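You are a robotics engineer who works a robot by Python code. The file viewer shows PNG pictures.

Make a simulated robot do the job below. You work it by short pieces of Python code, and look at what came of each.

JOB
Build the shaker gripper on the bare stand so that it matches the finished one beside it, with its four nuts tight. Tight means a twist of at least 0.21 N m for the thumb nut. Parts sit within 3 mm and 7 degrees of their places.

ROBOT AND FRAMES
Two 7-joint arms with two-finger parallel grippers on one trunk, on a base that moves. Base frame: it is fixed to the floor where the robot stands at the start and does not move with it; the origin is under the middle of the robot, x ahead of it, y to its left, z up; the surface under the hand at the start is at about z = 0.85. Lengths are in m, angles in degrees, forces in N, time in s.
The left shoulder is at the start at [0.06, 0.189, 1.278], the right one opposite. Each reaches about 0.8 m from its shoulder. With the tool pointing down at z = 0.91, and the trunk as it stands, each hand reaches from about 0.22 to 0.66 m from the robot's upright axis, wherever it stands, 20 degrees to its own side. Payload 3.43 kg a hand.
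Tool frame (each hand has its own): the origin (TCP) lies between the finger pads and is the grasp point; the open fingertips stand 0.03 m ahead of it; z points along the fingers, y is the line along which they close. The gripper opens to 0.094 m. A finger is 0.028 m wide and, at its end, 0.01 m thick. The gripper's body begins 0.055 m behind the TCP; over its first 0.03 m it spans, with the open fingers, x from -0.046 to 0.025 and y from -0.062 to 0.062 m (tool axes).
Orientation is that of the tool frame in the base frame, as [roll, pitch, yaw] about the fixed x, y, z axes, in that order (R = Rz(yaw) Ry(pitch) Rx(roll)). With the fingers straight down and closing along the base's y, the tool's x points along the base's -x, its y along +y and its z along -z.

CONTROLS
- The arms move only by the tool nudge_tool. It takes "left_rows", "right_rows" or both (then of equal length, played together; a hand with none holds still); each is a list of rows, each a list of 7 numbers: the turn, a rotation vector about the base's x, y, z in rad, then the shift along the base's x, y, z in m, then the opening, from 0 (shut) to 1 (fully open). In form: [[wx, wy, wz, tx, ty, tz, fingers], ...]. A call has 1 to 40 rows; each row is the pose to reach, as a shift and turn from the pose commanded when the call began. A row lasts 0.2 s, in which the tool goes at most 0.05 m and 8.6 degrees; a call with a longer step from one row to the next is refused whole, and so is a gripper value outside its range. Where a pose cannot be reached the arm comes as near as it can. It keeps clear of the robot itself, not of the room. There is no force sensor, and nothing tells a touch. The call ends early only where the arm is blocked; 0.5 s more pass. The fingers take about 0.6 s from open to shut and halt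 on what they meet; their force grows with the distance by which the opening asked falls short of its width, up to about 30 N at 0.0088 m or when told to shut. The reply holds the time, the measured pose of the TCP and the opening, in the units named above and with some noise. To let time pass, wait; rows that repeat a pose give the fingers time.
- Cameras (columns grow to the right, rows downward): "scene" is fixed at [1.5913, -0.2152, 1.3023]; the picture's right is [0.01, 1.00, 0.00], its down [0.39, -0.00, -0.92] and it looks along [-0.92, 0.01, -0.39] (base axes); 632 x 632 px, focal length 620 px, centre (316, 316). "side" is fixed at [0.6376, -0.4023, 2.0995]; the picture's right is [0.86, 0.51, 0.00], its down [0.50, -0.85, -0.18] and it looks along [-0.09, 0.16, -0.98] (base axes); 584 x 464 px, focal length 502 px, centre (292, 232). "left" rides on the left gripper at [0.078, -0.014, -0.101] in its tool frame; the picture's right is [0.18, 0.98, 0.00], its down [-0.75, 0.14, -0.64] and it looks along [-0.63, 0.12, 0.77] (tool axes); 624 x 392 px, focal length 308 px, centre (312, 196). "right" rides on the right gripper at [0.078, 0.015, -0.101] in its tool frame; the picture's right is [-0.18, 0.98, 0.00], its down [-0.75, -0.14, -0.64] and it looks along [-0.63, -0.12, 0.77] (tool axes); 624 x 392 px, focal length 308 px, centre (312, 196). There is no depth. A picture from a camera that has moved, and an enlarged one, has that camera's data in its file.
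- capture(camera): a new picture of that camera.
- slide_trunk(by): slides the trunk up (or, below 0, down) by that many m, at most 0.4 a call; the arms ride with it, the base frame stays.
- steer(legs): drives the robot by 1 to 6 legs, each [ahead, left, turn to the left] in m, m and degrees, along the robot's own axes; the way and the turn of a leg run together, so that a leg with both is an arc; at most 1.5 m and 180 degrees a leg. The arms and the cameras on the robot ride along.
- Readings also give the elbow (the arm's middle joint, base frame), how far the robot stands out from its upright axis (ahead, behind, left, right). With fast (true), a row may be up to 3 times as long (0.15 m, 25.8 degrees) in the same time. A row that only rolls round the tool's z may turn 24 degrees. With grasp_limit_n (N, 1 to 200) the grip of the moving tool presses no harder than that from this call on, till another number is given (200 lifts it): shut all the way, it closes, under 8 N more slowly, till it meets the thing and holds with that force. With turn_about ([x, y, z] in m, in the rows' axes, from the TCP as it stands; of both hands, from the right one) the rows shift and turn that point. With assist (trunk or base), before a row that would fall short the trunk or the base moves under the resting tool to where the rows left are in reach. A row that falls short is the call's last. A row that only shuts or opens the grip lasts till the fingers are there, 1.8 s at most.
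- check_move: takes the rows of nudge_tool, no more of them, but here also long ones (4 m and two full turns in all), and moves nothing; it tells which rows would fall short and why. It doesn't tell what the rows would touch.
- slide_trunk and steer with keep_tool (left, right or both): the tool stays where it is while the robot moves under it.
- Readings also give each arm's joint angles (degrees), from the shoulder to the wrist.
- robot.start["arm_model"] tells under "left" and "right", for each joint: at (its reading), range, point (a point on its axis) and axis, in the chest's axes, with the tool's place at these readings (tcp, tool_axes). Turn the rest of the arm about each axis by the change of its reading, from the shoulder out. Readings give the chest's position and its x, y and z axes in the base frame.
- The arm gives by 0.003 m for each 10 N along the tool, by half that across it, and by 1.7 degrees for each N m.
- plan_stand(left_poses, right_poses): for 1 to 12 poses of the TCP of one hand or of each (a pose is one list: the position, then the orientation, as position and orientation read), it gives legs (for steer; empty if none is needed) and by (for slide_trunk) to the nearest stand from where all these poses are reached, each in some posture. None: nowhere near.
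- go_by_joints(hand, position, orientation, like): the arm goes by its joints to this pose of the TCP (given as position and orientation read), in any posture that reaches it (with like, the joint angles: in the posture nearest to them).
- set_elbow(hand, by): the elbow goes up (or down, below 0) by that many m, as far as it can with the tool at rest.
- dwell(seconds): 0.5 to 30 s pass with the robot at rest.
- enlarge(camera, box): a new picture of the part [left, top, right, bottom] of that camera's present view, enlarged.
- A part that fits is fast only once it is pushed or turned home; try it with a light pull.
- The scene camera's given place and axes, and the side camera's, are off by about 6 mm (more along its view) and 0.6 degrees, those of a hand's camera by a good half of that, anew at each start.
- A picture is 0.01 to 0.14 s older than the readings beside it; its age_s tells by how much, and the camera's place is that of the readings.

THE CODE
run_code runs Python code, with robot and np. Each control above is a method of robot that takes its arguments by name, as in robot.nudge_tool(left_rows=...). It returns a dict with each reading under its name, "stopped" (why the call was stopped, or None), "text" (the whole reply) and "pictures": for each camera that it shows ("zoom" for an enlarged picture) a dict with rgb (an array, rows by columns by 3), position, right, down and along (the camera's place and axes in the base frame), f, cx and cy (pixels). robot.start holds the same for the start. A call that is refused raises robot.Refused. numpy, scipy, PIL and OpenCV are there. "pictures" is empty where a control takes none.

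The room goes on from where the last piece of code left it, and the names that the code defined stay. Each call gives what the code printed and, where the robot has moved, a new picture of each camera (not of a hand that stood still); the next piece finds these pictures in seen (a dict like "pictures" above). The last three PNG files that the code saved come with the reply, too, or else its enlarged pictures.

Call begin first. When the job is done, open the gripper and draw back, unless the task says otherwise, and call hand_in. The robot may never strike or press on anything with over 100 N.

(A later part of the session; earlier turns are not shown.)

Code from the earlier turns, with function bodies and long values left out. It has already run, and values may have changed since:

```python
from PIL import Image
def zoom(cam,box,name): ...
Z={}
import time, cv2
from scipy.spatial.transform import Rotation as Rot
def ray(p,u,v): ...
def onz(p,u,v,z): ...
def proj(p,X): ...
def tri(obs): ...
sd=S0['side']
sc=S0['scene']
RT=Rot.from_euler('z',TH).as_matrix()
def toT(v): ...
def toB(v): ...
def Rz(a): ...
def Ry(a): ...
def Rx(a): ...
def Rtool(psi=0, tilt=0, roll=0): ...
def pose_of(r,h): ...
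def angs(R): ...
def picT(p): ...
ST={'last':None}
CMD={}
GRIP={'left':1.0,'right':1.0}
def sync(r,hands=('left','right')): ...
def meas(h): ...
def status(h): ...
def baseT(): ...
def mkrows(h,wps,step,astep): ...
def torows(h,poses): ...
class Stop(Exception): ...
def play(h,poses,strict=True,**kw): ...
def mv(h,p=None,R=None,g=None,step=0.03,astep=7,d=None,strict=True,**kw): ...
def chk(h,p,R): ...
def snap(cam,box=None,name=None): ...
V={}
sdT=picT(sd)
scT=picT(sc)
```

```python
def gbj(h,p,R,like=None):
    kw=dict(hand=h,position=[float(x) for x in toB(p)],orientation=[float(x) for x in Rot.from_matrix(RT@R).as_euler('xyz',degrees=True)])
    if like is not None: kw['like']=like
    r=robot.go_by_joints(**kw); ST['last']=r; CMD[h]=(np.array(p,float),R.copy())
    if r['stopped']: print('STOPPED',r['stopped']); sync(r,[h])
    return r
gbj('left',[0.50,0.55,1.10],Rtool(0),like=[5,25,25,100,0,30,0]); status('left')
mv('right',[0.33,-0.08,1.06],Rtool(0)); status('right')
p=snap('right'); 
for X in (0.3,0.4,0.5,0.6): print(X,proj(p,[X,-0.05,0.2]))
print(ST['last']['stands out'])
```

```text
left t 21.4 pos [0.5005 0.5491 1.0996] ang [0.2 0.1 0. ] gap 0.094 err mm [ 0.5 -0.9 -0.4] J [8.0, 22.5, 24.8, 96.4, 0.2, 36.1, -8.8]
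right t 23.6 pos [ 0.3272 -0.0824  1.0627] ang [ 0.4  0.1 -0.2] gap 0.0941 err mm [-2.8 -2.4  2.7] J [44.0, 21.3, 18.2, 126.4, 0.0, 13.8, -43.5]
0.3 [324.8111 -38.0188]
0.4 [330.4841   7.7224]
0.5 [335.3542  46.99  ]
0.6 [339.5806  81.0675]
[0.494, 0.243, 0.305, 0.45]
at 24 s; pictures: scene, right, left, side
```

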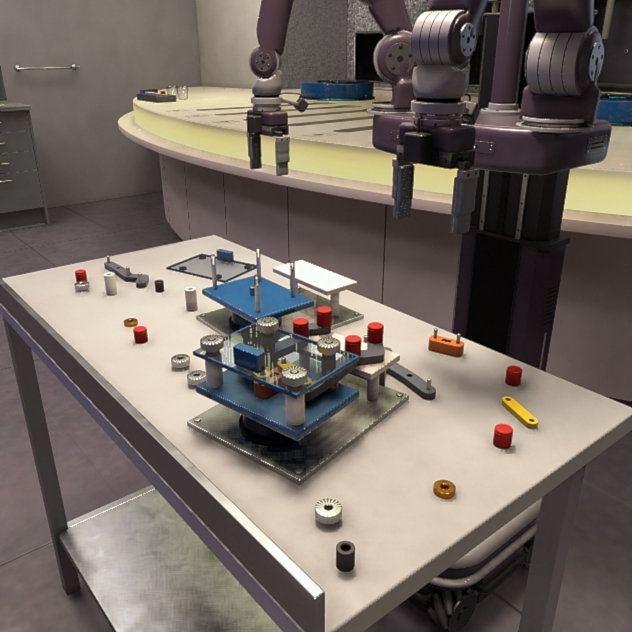

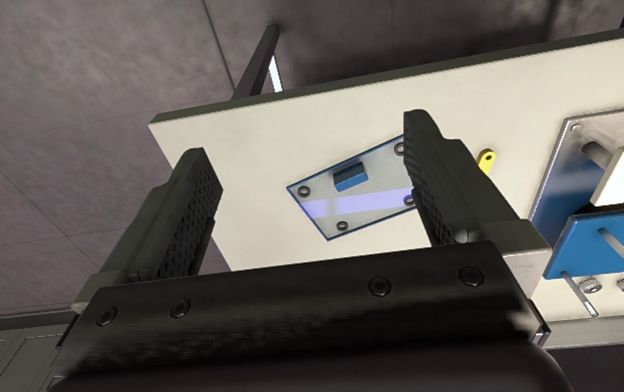

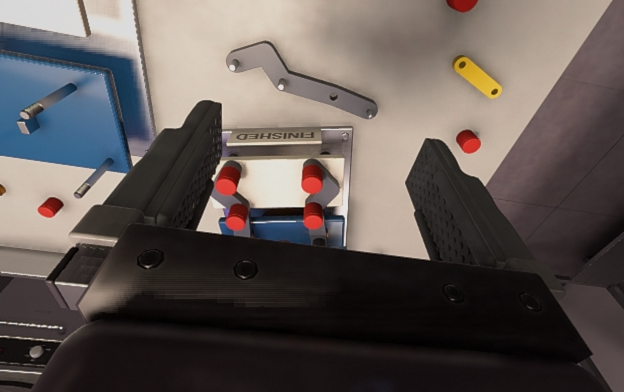

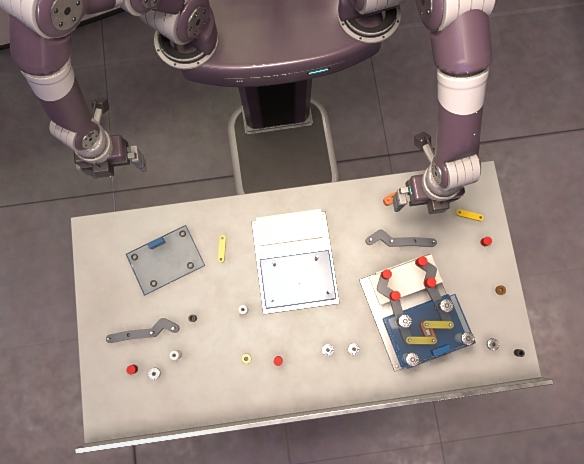

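```python
im=(255*(p['rgb']/255.)**0.45).astype(np.uint8)
im=cv2.resize(im[:140],None,fx=2,fy=2)
for X in (0.4,0.5,0.6):
    for Y in (-0.2,0,0.2,0.4,0.6,0.8):
        u=proj(p,[X,Y,0.2])*2; cv2.circle(im,(int(u[0]),int(u[1])),3,(255,0,0),-1)
Image.fromarray(im).save('a.png')
```

```text
at 24 s; pictures: a.png
```

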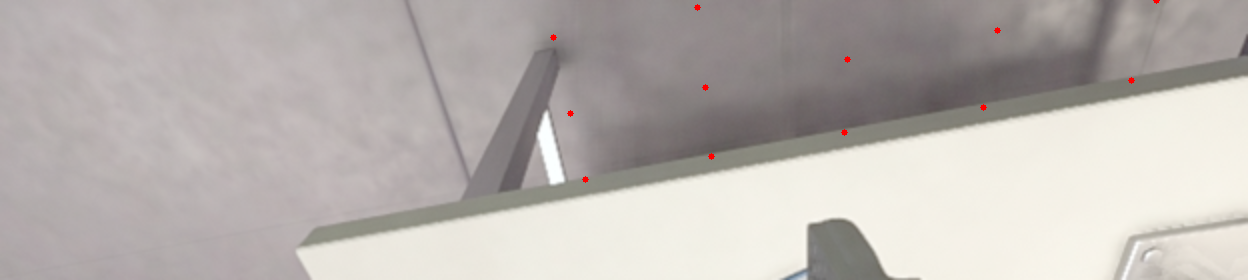

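```python
def drive(X,Y,a=0.0,**kw):
    b=baseT(); d=Rz(-b[2])@np.array([X-b[0],Y-b[1],0])
    r=robot.steer(legs=[[float(d[0]),float(d[1]),float(a-b[2])]],**kw); sync(r)
    if r['stopped']: print('STOPPED',r['stopped']); raise Stop(r['stopped'])
    print('base',baseT())
drive(0.165,0.29)
mv('right',[0.56,0.26,1.03],Rtool(0)); status('right')
p=snap('right',[170,0,470,188],'a.png')
```

```text
base [0.1685 0.2854 0.3   ]
right t 28.8 pos [0.5595 0.2603 1.0323] ang [ 0.   0.2 -0.3] gap 0.0941 err mm [-0.5  0.3  2.3] J [-25.8, 34.4, 17.2, 107.2, -1.0, 21.1, 26.7]
at 29 s; pictures: scene, right, left, side, a.png
```

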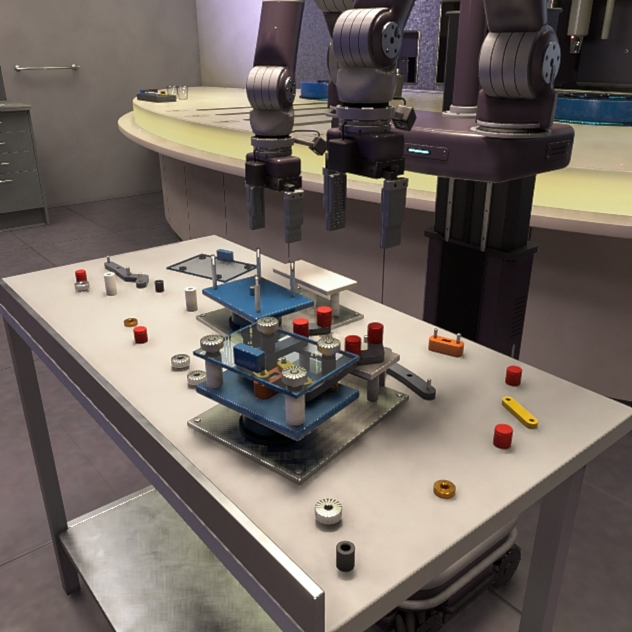

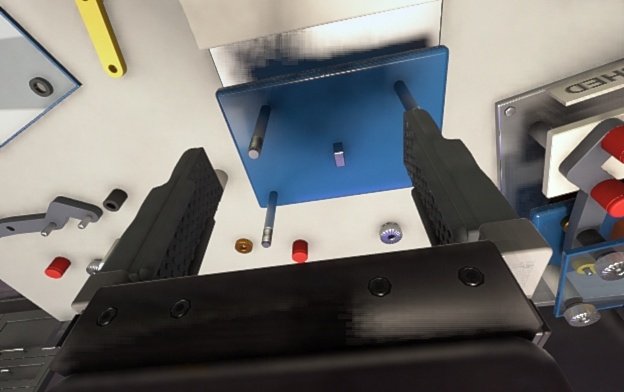

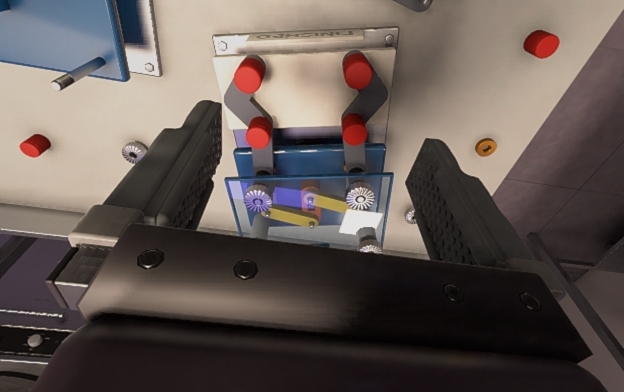

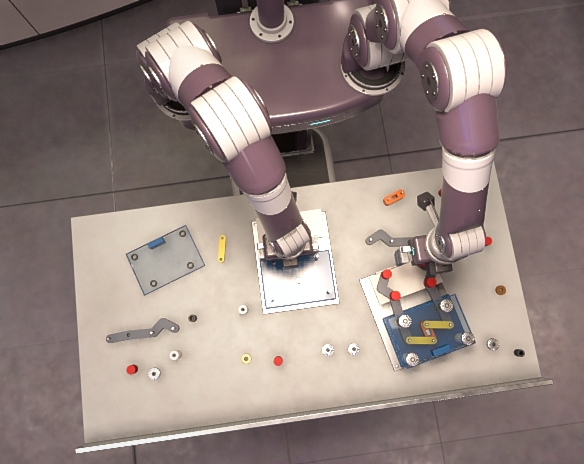

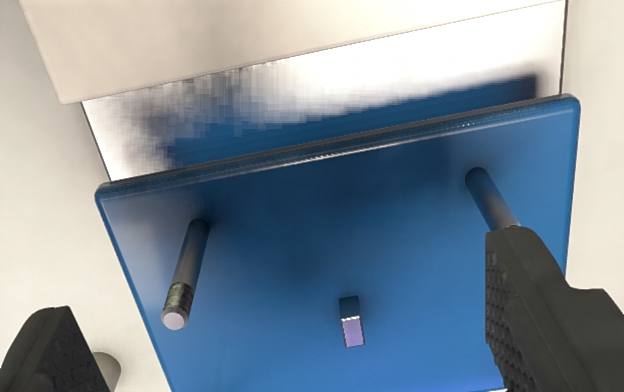

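```python
zb=picT(Z['b']) if False else None
s3=V['s3']; 
pr=snap('right')
# scene zoom s3: post tops
print(tri([(p,174,321),(s3,540,167)]))
print(tri([(pr,266,244),(s3,290,205)]))
print(tri([(p,353,332),(s3,510,379)]))
print(tri([(p,199,226),(s3,546,348)]))
def zat(cam,X,w=104,name=None,base=None):
    b=base if base is not None else snap(cam)
    c=proj(b,X); H,W=b['rgb'].shape[:2]; h=w*H/W
    x0=min(max(c[0]-w/2,0),W-w); y0=min(max(c[1]-h/2,0),H-h)
    return snap(cam,[x0,y0,x0+w,y0+h],name)
t=time.time()
q=snap('right',[202,122,306,187],'a.png'); print(time.time()-t,q['f'],q['cx'],q['cy'],q['rgb'].shape)
q2=snap('right',[287,122,391,187],'b.png');print(q2['f'],q2['cx'],q2['cy'])
q3=snap('right',[215,200,319,265],'c.png');print(q3['f'],q3['cx'],q3['cy'])
```

```text
(array([0.5701, 0.2222, 0.9809]), [array([-3.2,  6.2]), array([5.1, 3.2])])
(array([0.6519, 0.2052, 0.9785]), [array([-2.1,  4.2]), array([8. , 8.1])])
(array([0.6153, 0.2698, 0.9322]), [array([-2.8,  4.9]), array([6. , 2.9])])
(array([0.5701, 0.2218, 0.919 ]), [array([-2.4,  4.8]), array([5.1, 2.3])])
1.0935180187225342 1844.9 660.0 445.0 (392, 624, 3)
1844.9 150.0 445.0
1844.9 582.0 -23.0
at 29 s; pictures: a.png, b.png, c.png
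```

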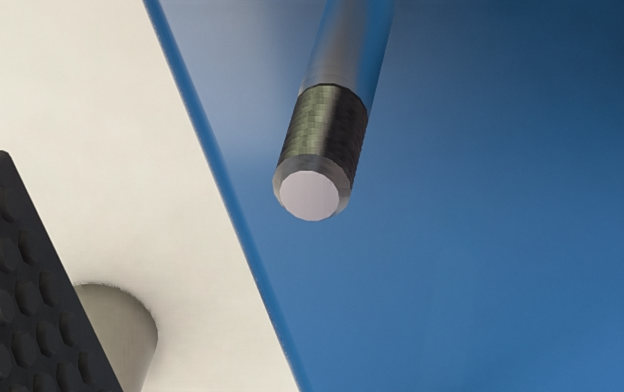

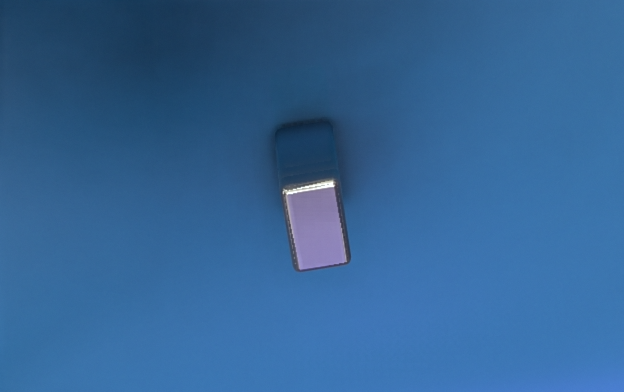

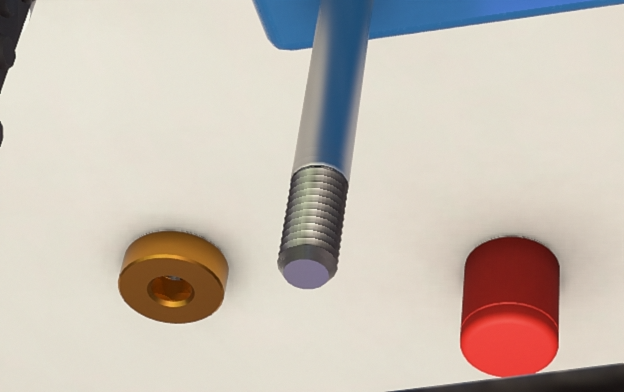

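```python
lib2 = r'''
from scipy import ndimage as ndi
from scipy.optimize import least_squares
def circ(C,r,n=72,N=None,a0=0,a1=360):
    t=np.radians(np.linspace(a0,a1,n,endpoint=(a1-a0<360)))
    if N is None: e1,e2=np.array([1.,0,0]),np.array([0,1.,0])
    else:
        e1=np.array([1.,0,0])-N*N[0]; e1/=np.linalg.norm(e1); e2=np.cross(N,e1)
    return np.asarray(C)+r*(np.cos(t)[:,None]*e1+np.sin(t)[:,None]*e2)
def grads(p,s=1.2):
    k='_g%.1f'%s
    if k not in p:
        im=np.sqrt(p['rgb'].astype(np.float32)/255)*255
        p[k]=(ndi.gaussian_filter(im,(s,s,0),order=(0,1,0)),ndi.gaussian_filter(im,(s,s,0),order=(1,0,0)))
    return p[k]
def samp(im,uv):
    sh=uv.shape[:-1]; u=uv.reshape(-1,2)-0.5
    return np.stack([ndi.map_coordinates(im[...,c],[u[:,1],u[:,0]],order=1,mode='constant') for c in range(im.shape[2])],-1).reshape(*sh,-1)
def normals(uv,closed=True):
    t=(np.roll(uv,-1,0)-np.roll(uv,1,0)) if closed else np.gradient(uv,axis=0)
    t=t/np.linalg.norm(t,axis=1)[:,None]; return np.c_[t[:,1],-t[:,0]]
def coarse(p,uv,nn,S,cap=6.,s=1.5):
    gx,gy=grads(p,s); H,W=gx.shape[:2]; P=S+2
    A=np.pad((gx*gx).sum(2),P);B=np.pad((gx*gy).sum(2),P);Cc=np.pad((gy*gy).sum(2),P)
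    sc=np.zeros((2*S+1,2*S+1))
    for (u,v),(a,b) in zip(uv,nn):
        i,j=int(np.floor(v)),int(np.floor(u))
        if not(0<=i<H and 0<=j<W): continue
        sl=(slice(i+P-S,i+P+S+1),slice(j+P-S,j+P+S+1))
        n2=np.maximum(a*a*A[sl]+2*a*b*B[sl]+b*b*Cc[sl],0); t2=np.maximum(A[sl]+Cc[sl]-n2,0)
        sc+=np.minimum(np.maximum(np.sqrt(n2)-np.sqrt(t2),0),cap)
    k=np.unravel_index(sc.argmax(),sc.shape); return np.array([k[1]-S,k[0]-S],float),sc.max()/len(uv)/cap
def edges(p,uv,nn,w,s=1.0,thr=2.0):
    gx,gy=grads(p,s); d=np.arange(-w,w+1e-6,0.25)
    P=uv[:,None]+d[None,:,None]*nn[:,None]
    g=np.linalg.norm(samp(gx,P)*nn[:,None,0:1]+samp(gy,P)*nn[:,None,1:2],axis=2)
    k=(g*np.exp(-0.5*(d/(w*0.9))**2)).argmax(1)
    for _ in range(4):
        kk=np.clip(k,1,len(d)-2); ii=np.arange(len(k))
        k=np.where(g[ii,kk+1]>g[ii,kk],kk+1,np.where(g[ii,kk-1]>g[ii,kk],kk-1,kk))
    ok=(k>0)&(k<len(d)-1); k=np.clip(k,1,len(d)-2); ii=np.arange(len(k))
    a,b,c=g[ii,k-1],g[ii,k],g[ii,k+1]; off=np.clip(0.5*(a-c)/np.minimum(a-2*b+c,-1e-6),-1,1)
    return uv+(d[k]+off*0.25)[:,None]*nn, ok&(b>thr)
def fitc(p,C,r,S=30,freer=True,N=None,arc=(0,360),rs=(1.0,),thr=2.0):
    C=np.array(C,float); closed=arc[1]-arc[0]>=360
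    cf=lambda C,r: proj(p,circ(C,r,90,N,*arc))
    if S:
        best=None
        for k in rs:
            uv=cf(C,r*k); d,s=coarse(p,uv,normals(uv,closed),S)
            if best is None or s>best[1]: best=(d,s,k)
        d,s,k=best; r=r*k; C=onz(p,*(proj(p,C)+d),C[2])
    for w in (3.5,2.5,2):
        uv=cf(C,r); nn=normals(uv,closed); E,ok=edges(p,uv,nn,w,thr=thr)
        if ok.sum()<12: return dict(C=C,r=r,uv=proj(p,C),q=0,rms=9,E=E[ok],curve=uv)
        f=lambda x:((cf(C+[x[0]*1e-3,x[1]*1e-3,0],r+(x[2]*1e-3 if freer else 0))-E)*nn).sum(1)[ok]
        o=least_squares(f,np.zeros(3),loss='cauchy',f_scale=0.5)
        C=C+[o.x[0]*1e-3,o.x[1]*1e-3,0]; r=r+(o.x[2]*1e-3 if freer else 0)
    inl=np.abs(o.fun)<1.0
    return dict(C=C,r=r,uv=proj(p,C),q=inl.sum()/90,rms=np.sqrt(np.mean(o.fun[inl]**2)) if inl.any() else 9,E=E[ok][inl],curve=cf(C,r))
def draw(p,curves=(),pts=(),k=1,col=(0,255,0),gam=1.0):
    im=p['rgb'] if gam==1 else (255*(p['rgb']/255.)**gam).astype(np.uint8)
    im=cv2.resize(im,None,fx=k,fy=k,interpolation=cv2.INTER_CUBIC).copy()
    for c in curves:
        for u in np.asarray(c)[::2]:
            if np.all(np.abs(u)<1e4): cv2.circle(im,(int(u[0]*k),int(u[1]*k)),0 if k==1 else 1,col,-1)
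    for u in pts:
        if np.all(np.abs(u)<1e4): cv2.drawMarker(im,(int(u[0]*k),int(u[1]*k)),(255,0,255),cv2.MARKER_CROSS,9,1)
    return im
def crop(im,c,w,h=None):
    h=h or w; P=max(w,h); im=np.pad(im,((P,P),(P,P),(0,0))); 
    x=int(np.clip(c[0]-w//2+P,0,im.shape[1]-w)); y=int(np.clip(c[1]-h//2+P,0,im.shape[0]-h)); return im[y:y+h,x:x+w]
def tile(ims,cols,name):
    h=max(i.shape[0] for i in ims); w=max(i.shape[1] for i in ims); rows=(len(ims)+cols-1)//cols
    o=np.zeros((rows*h,cols*w,3),np.uint8)
    for k,i in enumerate(ims): o[k//cols*h:k//cols*h+i.shape[0],k%cols*w:k%cols*w+i.shape[1]]=i
    Image.fromarray(o).save(name)
def fs(f): return 'C %s r %.2f q %.2f rms %.2f'%(np.round(f['C']*1000,2),f['r']*1000,f['q'],f['rms'])
'''
open('lib2.py','w').write(lib2); exec(lib2)
f1=fitc(q,onz(q,310,195,0.979),0.0028,S=20,rs=(0.9,1,1.1)); print(fs(f1))
f2=fitc(q3,onz(q3,306,273,0.979),0.0028,S=10,rs=(0.9,1,1.1)); print(fs(f2))
f3=fitc(q3,onz(q3,171,290,0.86),0.0047,S=10,rs=(0.9,1,1.1)); print(fs(f3))
f4=fitc(q3,onz(q3,171,290,0.86),0.0105,S=10,rs=(0.9,0.95,1,1.05,1.1)); print(fs(f4))
tile([crop(draw(q,[f1['curve']],[f1['uv']],2),f1['uv']*2,260),crop(draw(q3,[f2['curve']],[f2['uv']],2),f2['uv']*2,260),crop(draw(q3,[f3['curve'],f4['curve']],[f3['uv']],2),f3['uv']*2,260)],3,'a.png')
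```

```text
C [569.59 223.   979.  ] r 2.87 q 0.96 rms 0.23
C [648.7  207.82 979.  ] r 2.85 q 0.93 rms 0.23
C [779.56 124.25 860.  ] r 4.50 q 0.80 rms 0.36
C [780.42 123.81 860.  ] r 11.41 q 0.76 rms 0.34
at 29 s; pictures: a.png
```

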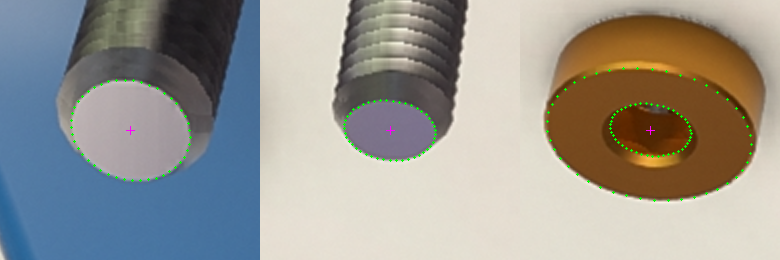

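```python
mv('left',[0.50,0.62,1.10],Rtool(0))
mv('right',[0.615,0.27,1.07],Rtool(0),g=0.0); mv('right',g=0.0); status('right')
b=snap('right'); q=snap('right',[112,0,512,251],'a.png')
```

```text
right t 32.2 pos [0.6155 0.271  1.0697] ang [ 0.   0.3 -0.2] gap 0.0 err mm [ 0.5  1.  -0.3] J [-23.6, 37.5, 11.2, 96.9, -0.4, 34.2, 24.0]
at 32 s; pictures: scene, right, left, side, a.png
```

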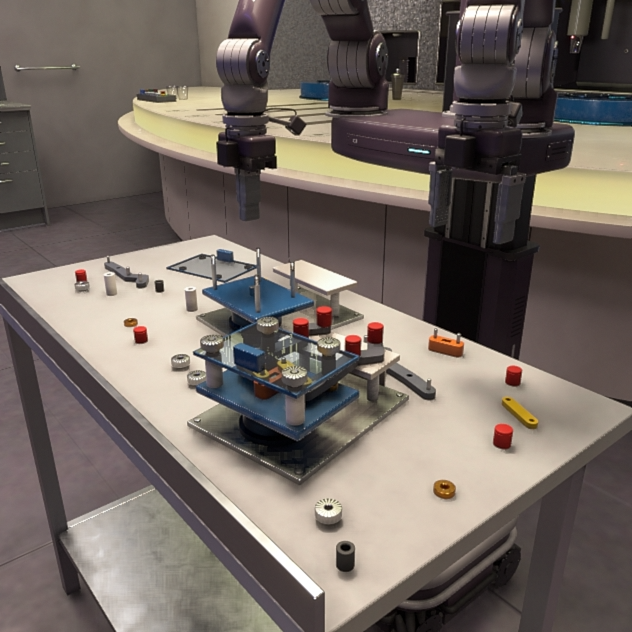

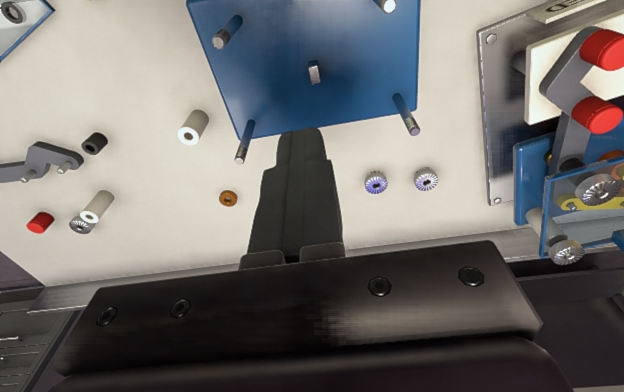

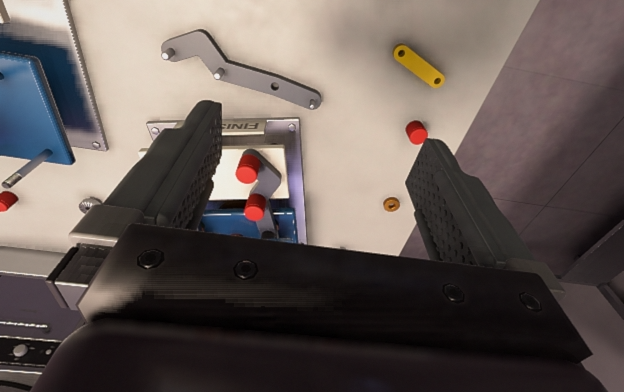

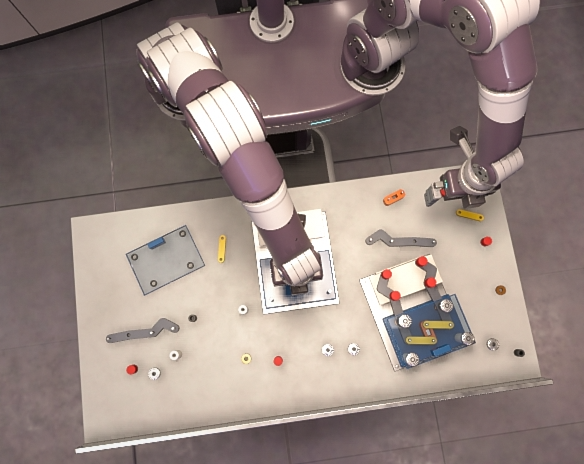

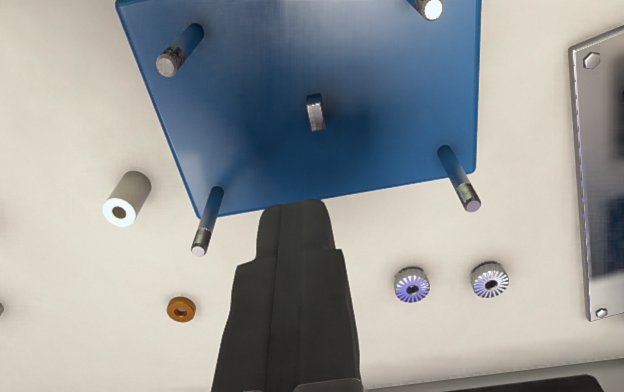

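```python
FE={'FR':[onz(q,165,66,0.979),0.00286],'FL':[onz(q,433,9,0.979),0.00286],'RR':[onz(q,198,251,0.979),0.00286],'RL':[onz(q,473,205,0.979),0.00286],
    'wh1':[onz(q,119,212,0.895),0.0098]}
print(FE)
def visible(b,X,m=8):
    u=proj(b,X); H,W=b['rgb'].shape[:2]
    if not(m<u[0]<W-m and m<u[1]<H-m): return False
    t=b['Rt'].T@(X-b['position']); 
    return t[2]>0 and -t[0]/t[2]<1.05
OBS=[]
def collect(h,names,S=45):
    b=snap(h); o=dict(h=h,tcp=b['tcp'],Rt=b['Rt'],cmd=b['cmd'],J=ST['last'][h+'_joint angles'],cam={k:b[k] for k in('position','right','down','along','f','cx','cy')},pts={},chest=ST['last']['chest position']); ims=[]
    for n in names:
        X,r=FE[n]
        if not visible(b,X): continue
        z=zat(h,X,base=b); f=fitc(z,X,r,S=S,rs=(0.96,1,1.04))
        if f['q']>0.7 and abs(f['r']/r-1)<0.06:
            o['pts'][n]=np.array([(f['uv'][0]-z['cx'])/z['f'],(f['uv'][1]-z['cy'])/z['f'],f['r']/((f['C']-z['position'])@z['along'])])
        ims.append(crop(draw(z,[f['curve']],[f['uv']] if n in o['pts'] else []),f['uv'],110))
    OBS.append(o); return ims
cen=np.array([0.61,0.272,0])
ims=[]
t=time.time()
views=[(0,0,0,1.07,-0.015),(0,0,0,1.11,-0.02),(30,0,0,1.08,-0.02),(60,0,0,1.09,-0.015),(-30,0,0,1.08,-0.02),(-60,0,0,1.07,-0.02)]
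for psi,tl,ro,z,dx in views:
    R=Rtool(psi,tl,ro); P=cen+Rz(psi)@[dx,0,0]+[0,0,z]
    mv('right',P,R); status('right'); ims+=collect('right',FE); print(list(OBS[-1]['pts']))
tile(ims,10,'a.png'); print(time.time()-t)
```

```text
{'FR': [array([0.5705, 0.2233, 0.979 ]), 0.00286], 'FL': [array([0.5704, 0.3196, 0.979 ]), 0.00286], 'RR': [array([0.6494, 0.2082, 0.979 ]), 0.00286], 'RL': [array([0.6485, 0.3351, 0.979 ]), 0.00286], 'wh1': [array([0.6621, 0.1345, 0.895 ]), 0.0098]}
right t 32.9 pos [0.5941 0.2729 1.0701] ang [ 0.   0.3 -0.2] gap 0.0 err mm [-0.9  0.9  0.1] J [-25.0, 34.7, 12.7, 100.7, -0.6, 31.6, 25.6]
['FR', 'FL', 'RR', 'RL']
right t 33.7 pos [0.5904 0.2739 1.1107] ang [-0.1  0.3 -0.1] gap 0.0 err mm [0.4 1.9 0.7] J [-25.3, 29.7, 10.8, 102.4, -0.4, 36.8, 25.7]
['FR', 'FL', 'RR', 'RL']
right t 35.1 pos [0.5922 0.2638 1.0802] ang [29.8 -0.   0.1] gap 0.0 err mm [-0.4  1.8  0.2] J [-23.8, 32.4, 13.1, 101.9, 0.1, 32.4, -6.1]
['FR', 'FL', 'RR', 'RL', 'wh1']
right t 36.5 pos [0.6013 0.2597 1.0909] ang [60.2  0.2 -0. ] gap 0.0 err mm [-1.2  0.7  0.9] J [-22.8, 32.2, 12.4, 100.2, 0.1, 34.9, -37.3]
['FL', 'RR']
right t 39.7 pos [0.5906 0.2818 1.0806] ang [-29.8   0.5  -0.1] gap 0.0 err mm [-2.1 -0.2  0.6] J [-26.6, 32.7, 14.3, 99.1, -0.7, 33.7, 57.1]
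['FR', 'FL', 'RL']
right t 41.1 pos [0.5999 0.29   1.0696] ang [-60.1   0.2  -0.1] gap 0.0 err mm [-0.1  0.7 -0.4] J [-26.9, 35.3, 14.4, 96.2, -0.3, 34.1, 87.3]
['FR', 'FL', 'RL']
42.10810923576355
at 41 s; pictures: scene, right, side, a.png
```

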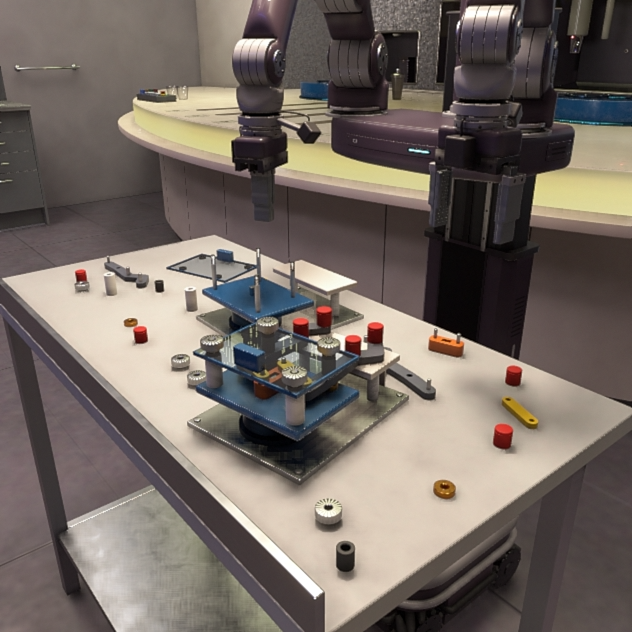

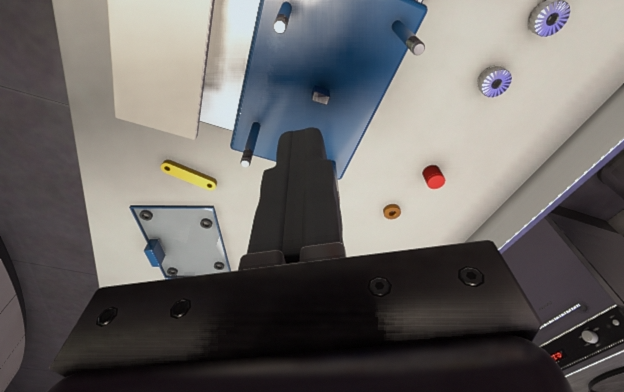

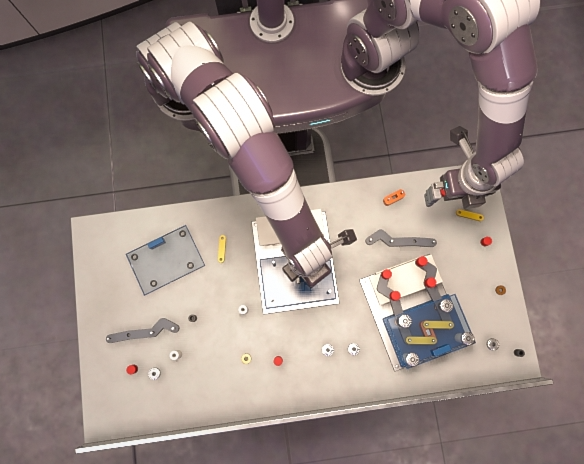

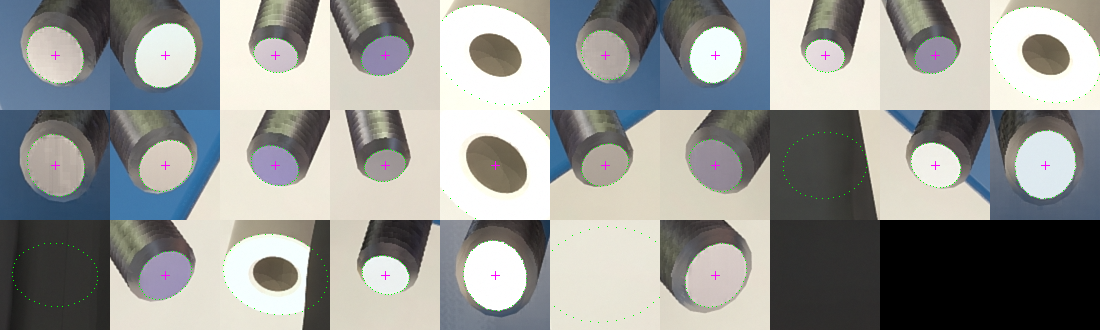

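```python
for o in OBS: o['pts'].pop('wh1',None)
FE['wh1'][1]=0.0044
ims=[]
views=[(-100,0,0,1.10,-0.03),(-130,0,0,1.10,-0.03),(0,15,0,1.08,-0.06),(0,-15,0,1.10,0.02),(0,0,15,1.10,-0.02),(0,0,-15,1.10,-0.02),(100,0,0,1.10,-0.03),(140,0,0,1.10,-0.03),(0,0,0,1.14,-0.03),(0,0,0,1.04,-0.02)]
for psi,tl,ro,z,dx in views:
    R=Rtool(psi,tl,ro); P=cen+Rz(psi)@[dx,-np.sin(np.radians(ro))*0.11,0]+[0,0,z]
    mv('right',P,R); status('right'); ims+=collect('right',FE,S=60); print(list(OBS[-1]['pts']))
tile(ims,10,'a.png')
```

```text
right t 42.7 pos [0.6143 0.3038 1.1016] ang [-100.1    0.3   -0.3] gap 0.0 err mm [-0.9  2.3  1.6] J [-27.4, 35.5, 11.5, 91.6, 0.0, 41.7, 127.6]
['FL', 'RL', 'wh1']
right t 44.0 pos [0.628  0.2965 1.0998] ang [-130.2    0.3   -0.1] gap 0.0 err mm [-1.3  1.5 -0.2] J [-25.8, 37.0, 11.2, 89.1, 0.0, 43.1, 156.1]
['FL', 'RR', 'RL', 'wh1']
right t 48.3 pos [0.5492 0.2723 1.0788] ang [-0.2 15.3  0.1] gap 0.0 err mm [-0.8  0.3 -1.2] J [-32.4, 19.5, 24.8, 114.9, -46.5, 11.1, 77.6]
['FR', 'FL', 'RR', 'wh1']
right t 49.8 pos [0.6218 0.2741 1.0981] ang [ -0.1 -12.1  -0. ] gap 0.0 err mm [-8.2  2.1 -1.9] J [-21.6, 49.8, -5.4, 92.0, 5.2, 54.9, 18.2]
['FR', 'FL', 'RR', 'RL', 'wh1']
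right t 51.8 pos [0.581  0.2435 1.0985] ang [-0.7  2.8 14.9] gap 0.0 err mm [-9.  -0.1 -1.5] J [-14.5, 31.3, 4.5, 118.0, 36.1, 23.5, -18.0]
['FR', 'FL', 'RR', 'RL', 'wh1']
right t 53.3 pos [0.581  0.3009 1.0975] ang [  0.9   2.8 -15.5] gap 0.0 err mm [-9.   0.4 -2.5] J [-36.3, 42.9, -2.5, 103.4, -20.2, 44.8, 51.3]
['FR', 'FL', 'RR', 'RL', 'wh1']
right t 56.8 pos [0.6075 0.2424 1.098 ] ang [100.3   3.    0.1] gap 0.0 err mm [-7.7 -0.  -2. ] J [-18.9, 38.1, -0.5, 108.6, 5.4, 33.5, -85.8]
['FR', 'FL', 'RR', 'RL']
right t 58.5 pos [0.625  0.2545 1.0986] ang [140.1   2.8  -0. ] gap 0.0 err mm [-8.   1.7 -1.4] J [-19.6, 41.8, -1.1, 101.3, 3.9, 39.3, -123.5]
['FR', 'RL']
right t 62.9 pos [0.5707 0.2708 1.1384] ang [-0.   3.1 -0.1] gap 0.0 err mm [-9.3 -1.2 -1.6] J [-27.1, 27.6, 2.9, 113.0, -2.8, 33.8, 29.5]
['FR', 'FL', 'RR', 'RL', 'wh1']
right t 64.2 pos [0.5827 0.2738 1.0369] ang [ 0.1  3.  -0.3] gap 0.0 err mm [-7.3  1.8 -3.1] J [-26.4, 40.2, 9.0, 107.7, -4.3, 20.4, 30.4]
['FR', 'FL', 'RR', 'RL', 'wh1']
at 64 s; pictures: scene, right, side, a.png
```

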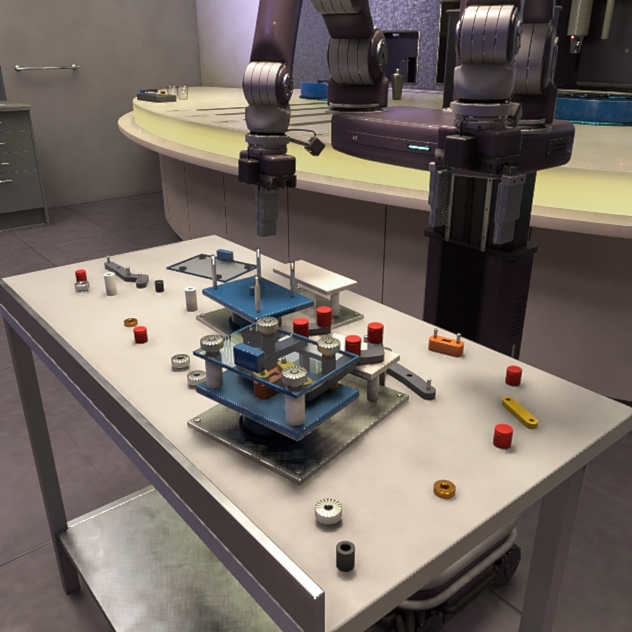

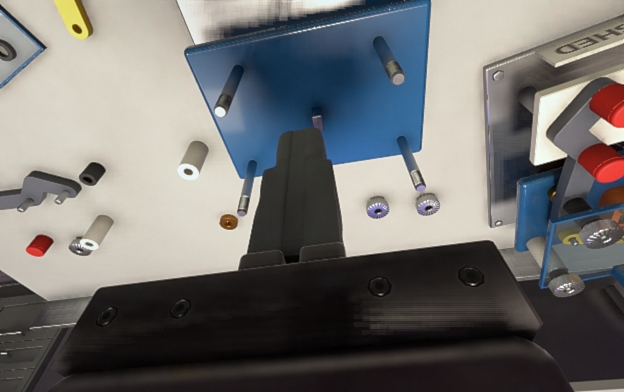

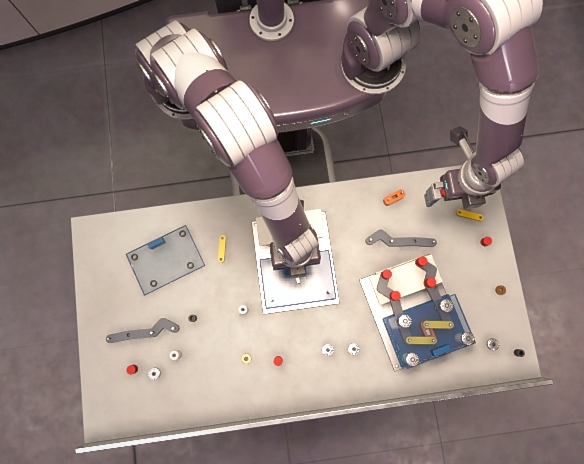

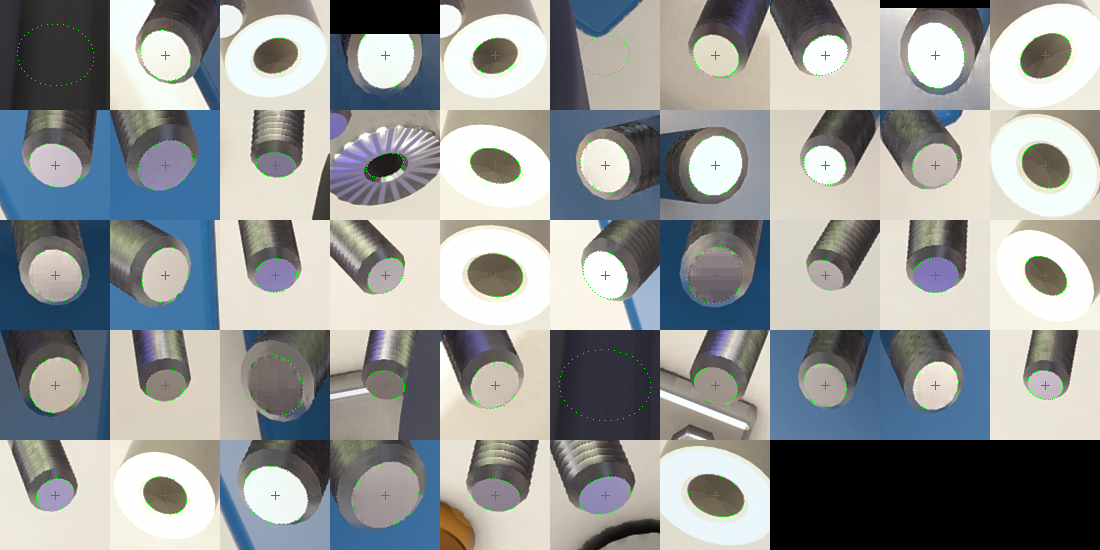

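```python
sync(ST['last'],['right'])
def camR(c): return np.c_[c['right'],c['down'],c['along']]
def orth(M):
    u,s,vt=np.linalg.svd(M); return u@vt
NOM={}
for o in OBS: 
    NOM.setdefault(o['h'],[]).append((o['Rt'].T@(o['cam']['position']-o['tcp']),o['Rt'].T@camR(o['cam'])))
a=np.array([x[0] for x in NOM['right']]); print(a.mean(0),a.std(0)*1000)
Rn=orth(np.mean([x[1] for x in NOM['right']],0)); print(Rn, np.degrees(np.std([Rot.from_matrix(orth(x[1])@Rn.T).as_rotvec() for x in NOM['right']],0)))
HE0={'right':(a.mean(0),Rn)}
def tcp_from_cam(o):
    t,R=HE0[o['h']]; Rt=orth(camR(o['cam']))@R.T; return o['cam']['position']-Rt@t,Rt
def BA(obs,sp=0.0007,sr=0.1,verbose=True):
    names=sorted({n for o in obs for n in o['pts']}); hs=sorted(HE0)
    P0=[tcp_from_cam(o) for o in obs]
    def un(x):
        X={n:FE[n][0]+x[3*i:3*i+3]*1e-3 for i,n in enumerate(names)}; k=3*len(names); he={}
        for h in hs:
            he[h]=(HE0[h][0]+x[k:k+3]*1e-3,Rot.from_rotvec(x[k+3:k+6],degrees=True).as_matrix()@HE0[h][1]); k+=6
        return X,he,x[k:].reshape(-1,6),x[3*len(names):k]
    def res(x):
        X,he,D,hx=un(x); r=[];pr=[]
        for o,(p,R),d in zip(obs,P0,D):
            Rt=Rot.from_rotvec(d[3:],degrees=True).as_matrix()@R; pt=p+d[:3]*1e-3
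            t,Rc=he[o['h']]; c=pt+Rt@t; M=Rt@Rc
            for n,m in o['pts'].items():
                v=M.T@(X[n]-c); r+=list((v[:2]/v[2]-m[:2])*1845/0.25)
            pr+=list(d[:3]*1e-3/sp)+list(d[3:]/sr)
        return np.r_[r,pr,(hx.reshape(-1,6)/[4,4,4,.6,.6,.6]).ravel()]
    x0=np.zeros(3*len(names)+6*len(hs)+6*len(obs))
    s=least_squares(res,x0,loss='soft_l1',f_scale=2.5); X,he,D,hx=un(s.x)
    n=2*sum(len(o['pts']) for o in obs); cov=np.linalg.inv(s.jac.T@s.jac)
    if verbose:
        print('px rms',np.sqrt(np.mean((s.fun[:n]*0.25)**2)),'max',np.abs(s.fun[:n]).max()*0.25)
        for k in X: print(k,X[k]*1000)
        print('he',hx,'sd',np.sqrt(np.diag(cov))[3*len(names):3*len(names)+6*len(hs)])
        for o,d,(p,R) in zip(obs,D,P0): print(o['h'],len(o['pts']),np.round(d,2),' true-cmd',np.round((p+d[:3]*1e-3-o['cmd'][0])*1000,2))
    return X,he,D
X,he,D=BA(OBS)
```

```text
[ 0.0777  0.0146 -0.1002] [0.7964 1.3052 0.9352]
[[-0.1835 -0.7535 -0.6313]
 [ 0.983  -0.1406 -0.1179]
 [ 0.0001 -0.6422  0.7666]] [0.0873 0.0613 0.0853]
px rms 0.078182222277974 max 0.45848024987703656
FL [569.9989 326.0098 971.6301]
FR [569.938  225.0073 971.6539]
RL [652.8454 342.1295 971.6332]
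RR [652.7487 208.7953 971.6628]
wh1 [663.2833 134.9902 889.4305]
he [ 3.5502  3.9361 -1.4444 -0.1741  0.0252  0.1543] sd [0.8136 0.4586 2.0805 0.0385 0.0438 0.1924]
right 4 [-1.22 -0.37 -0.49 -0.02 -0.04 -0.05]  true-cmd [-1.08  0.5  -0.22]
right 4 [-1.01 -0.59  0.49  0.02 -0.03 -0.04]  true-cmd [-0.72  0.46  0.35]
right 4 [ 0.3  -0.22  0.16 -0.05 -0.01 -0.02]  true-cmd [-0.9   1.17 -0.52]
right 2 [ 0.64 -0.82 -0.23 -0.02 -0.01 -0.07]  true-cmd [-0.68  1.34  0.33]
right 3 [ 0.73 -0.1   0.45  0.   -0.04 -0.01]  true-cmd [-1.4   0.94 -0.54]
right 3 [ 0.64  0.03 -0.6  -0.02 -0.    0.07]  true-cmd [-1.3   0.45 -0.46]
right 3 [-0.24  0.62 -0.09 -0.01  0.07  0.02]  true-cmd [-1.02  1.11  0.23]
right 4 [-0.22 -0.83  0.29 -0.01 -0.01  0.08]  true-cmd [-1.3   1.35  0.3 ]
right 4 [-0.03  1.72  0.21  0.12  0.01 -0.08]  true-cmd [-1.39  0.2  -0.02]
right 5 [-0.57 -0.56 -0.58  0.01  0.1  -0.02]  true-cmd [-8.01  2.45 -2.18]
right 5 [ 0.02  0.06  1.07  0.07 -0.01 -0.11]  true-cmd [-8.86 -0.29 -1.5 ]
right 5 [ 0.03  1.07 -0.44 -0.03 -0.04  0.03]  true-cmd [-9.33  1.25 -1.06]
right 4 [-0.65  0.37 -0.7  -0.07  0.01  0.13]  true-cmd [-9.25  0.65 -1.27]
right 2 [ 0.49  0.46 -0.06  0.02 -0.02 -0.01]  true-cmd [-8.05  0.41 -1.5 ]
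right 5 [ 0.33 -1.03  0.05 -0.02 -0.02  0.07]  true-cmd [-9.16 -0.01 -1.23]
right 5 [0.51 0.56 0.54 0.01 0.05 0.04]  true-cmd [-7.61  0.34 -2.63]
at 64 s; pictures: none, as the robot has not moved
```

```python
STDK=set(robot.start.keys())
def play(h,poses,strict=True,**kw):
    while poses:
        k=0
        while k<min(40,len(poses)) and Rot.from_matrix(poses[k][1]@CMD[h][1].T).magnitude()<np.radians(172): k+=1
        ch,poses=poses[:k],poses[k:]
        r=robot.nudge_tool(**{h+'_rows':torows(h,ch)},**kw)
        ST['last']=r; CMD[h]=(ch[-1][0].copy(),ch[-1][1].copy()); GRIP[h]=ch[-1][2]
        ex={k:r[k] for k in r if k not in STDK}
        p,R=pose_of(r,h); e=np.linalg.norm(p-CMD[h][0]); ea=np.degrees(Rot.from_matrix(R@CMD[h][1].T).magnitude())
        if ex: print('EXTRA',ex)
        if r['stopped'] or 'short' in r['text'] :
            print('STOPPED:',r['stopped'],r['text'][:700]); status(h); sync(r,[h]); SEG[h]+=1
            if strict: raise Stop(r['stopped'])
            return r
        if e>0.006 or ea>1.5: print('WARN large error',h,e,ea)
    return r
SEG={'left':0,'right':2}
for i,o in enumerate(OBS): o['seg']=0 if i<9 else 1
for n in X: FE[n][0]=X[n]
FE['wh1'][1]=0.0045
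for n in ('FL','FR','RL','RR'): FE[n][1]=0.00298
mv('right',[0.57,0.27,1.10],Rtool(0)); mv('right',[0.52,-0.06,1.10]); status('right')
cen=np.array([0.61,0.275,0])
mv('left',[0.59,0.275,1.10],Rtool(0),g=0.0)
ims=[]
views=[(0,0,0,1.07,-0.015),(0,0,0,1.13,-0.03),(30,0,0,1.08,-0.02),(70,0,0,1.09,-0.03),(110,0,0,1.10,-0.03),(-30,0,0,1.08,-0.02),(-70,0,0,1.08,-0.03),(-120,0,0,1.10,-0.03),(0,0,0,1.04,-0.02)]
for psi,tl,ro,z,dx in views:
    R=Rtool(psi,tl,ro); P=cen+Rz(psi)@[dx,-np.sin(np.radians(ro))*0.11,0]+[0,0,z]
    mv('left',P,R); status('left'); ims+=collect('left',FE,S=80); OBS[-1]['seg']=SEG['left']; print(list(OBS[-1]['pts']))
tile(ims,10,'a.png')
```

```text
EXTRA {"right joints allow a turn about the tool's z of": [140.0, -190.0]}
EXTRA {"right joints allow a turn about the tool's z of": [200.0, -140.0]}
right t 68.7 pos [ 0.5188 -0.0619  1.1015] ang [ 0.1 -0.1  0.1] gap 0.0 err mm [-1.2 -1.9  1.5] J [29.2, 24.3, 10.9, 118.7, 0.1, 26.2, -29.3]
EXTRA {"left joints allow a turn about the tool's z of": [200.0, -140.0]}
EXTRA {"left joints allow a turn about the tool's z of": [200.0, -140.0]}
left t 73.0 pos [0.5929 0.2742 1.071 ] ang [-0.4  0.1  0.1] gap 0.0002 err mm [-2.1 -0.8  1. ] J [-29.1, 30.6, 25.8, 88.1, -0.2, 35.4, 28.8]
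['FR', 'RR', 'RL', 'wh1']
EXTRA {"left joints allow a turn about the tool's z of": [200.0, -140.0]}
left t 74.0 pos [0.5766 0.2743 1.1321] ang [-0.4  0.2  0. ] gap 0.0002 err mm [-3.4 -0.7  2.1] J [-30.4, 22.0, 23.4, 92.5, -0.2, 41.9, 30.1]
['FR', 'FL', 'RR', 'RL', 'wh1']
EXTRA {"left joints allow a turn about the tool's z of": [230.0, -110.0]}
left t 75.7 pos [0.5903 0.2643 1.0811] ang [29.9  0.2 -0.1] gap 0.0002 err mm [-2.3 -0.7  1.1] J [-30.6, 29.7, 25.2, 87.8, -0.2, 37.1, 60.6]
['FR', 'FL', 'RR', 'wh1']
EXTRA {"left joints allow a turn about the tool's z of": [270.0, -70.0]}
left t 77.2 pos [0.5984 0.2457 1.0917] ang [69.8  0.3  0.3] gap 0.0002 err mm [-1.3 -1.1  1.7] J [-32.2, 31.7, 23.1, 84.1, -0.4, 41.2, 102.3]
['FR', 'RL']
EXTRA {"left joints allow a turn about the tool's z of": [310.0, -30.0]}
left t 78.9 pos [0.618  0.2461 1.1018] ang [110.    0.3   0.1] gap 0.0002 err mm [-2.3 -0.7  1.8] J [-30.8, 34.3, 21.0, 79.8, 0.0, 45.2, 140.7]
['FR', 'RL']
EXTRA {"left joints allow a turn about the tool's z of": [170.0, -170.0]}
left t 83.4 pos [0.5923 0.2844 1.0817] ang [-30.   -0.   -0.3] gap 0.0002 err mm [-0.4 -0.6  1.7] J [-27.9, 27.7, 26.7, 89.4, 0.3, 35.9, -2.4]
['FR', 'FL', 'RR', 'RL', 'wh1']
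EXTRA {"left joints allow a turn about the tool's z of": [120.0, -210.0]}
left t 85.0 pos [0.5987 0.3018 1.0809] ang [-70.2  -0.   -0.1] gap 0.0002 err mm [-1.  -1.4  0.9] J [-25.5, 27.7, 26.8, 89.2, 0.0, 36.2, -44.8]
['FR', 'FL', 'RL']
EXTRA {"left joints allow a turn about the tool's z of": [70.0, -260.0]}
left t 87.0 pos [0.6225 0.2999 1.0995] ang [-120.3    0.2    0.1] gap 0.0002 err mm [-2.5 -1.1 -0.5] J [-24.2, 29.7, 23.8, 84.6, 0.2, 41.7, -96.3]
['FL', 'RR', 'wh1']
EXTRA {"left joints allow a turn about the tool's z of": [200.0, -140.0]}
left t 91.1 pos [0.5872 0.2744 1.0407] ang [-0.   0.2  0.2] gap 0.0002 err mm [-2.8 -0.6  0.7] J [-29.6, 32.6, 29.1, 86.6, -0.2, 31.6, 29.7]
['FR', 'RR', 'RL', 'wh1']
at 91 s; pictures: scene, right, left, side, a.png
```

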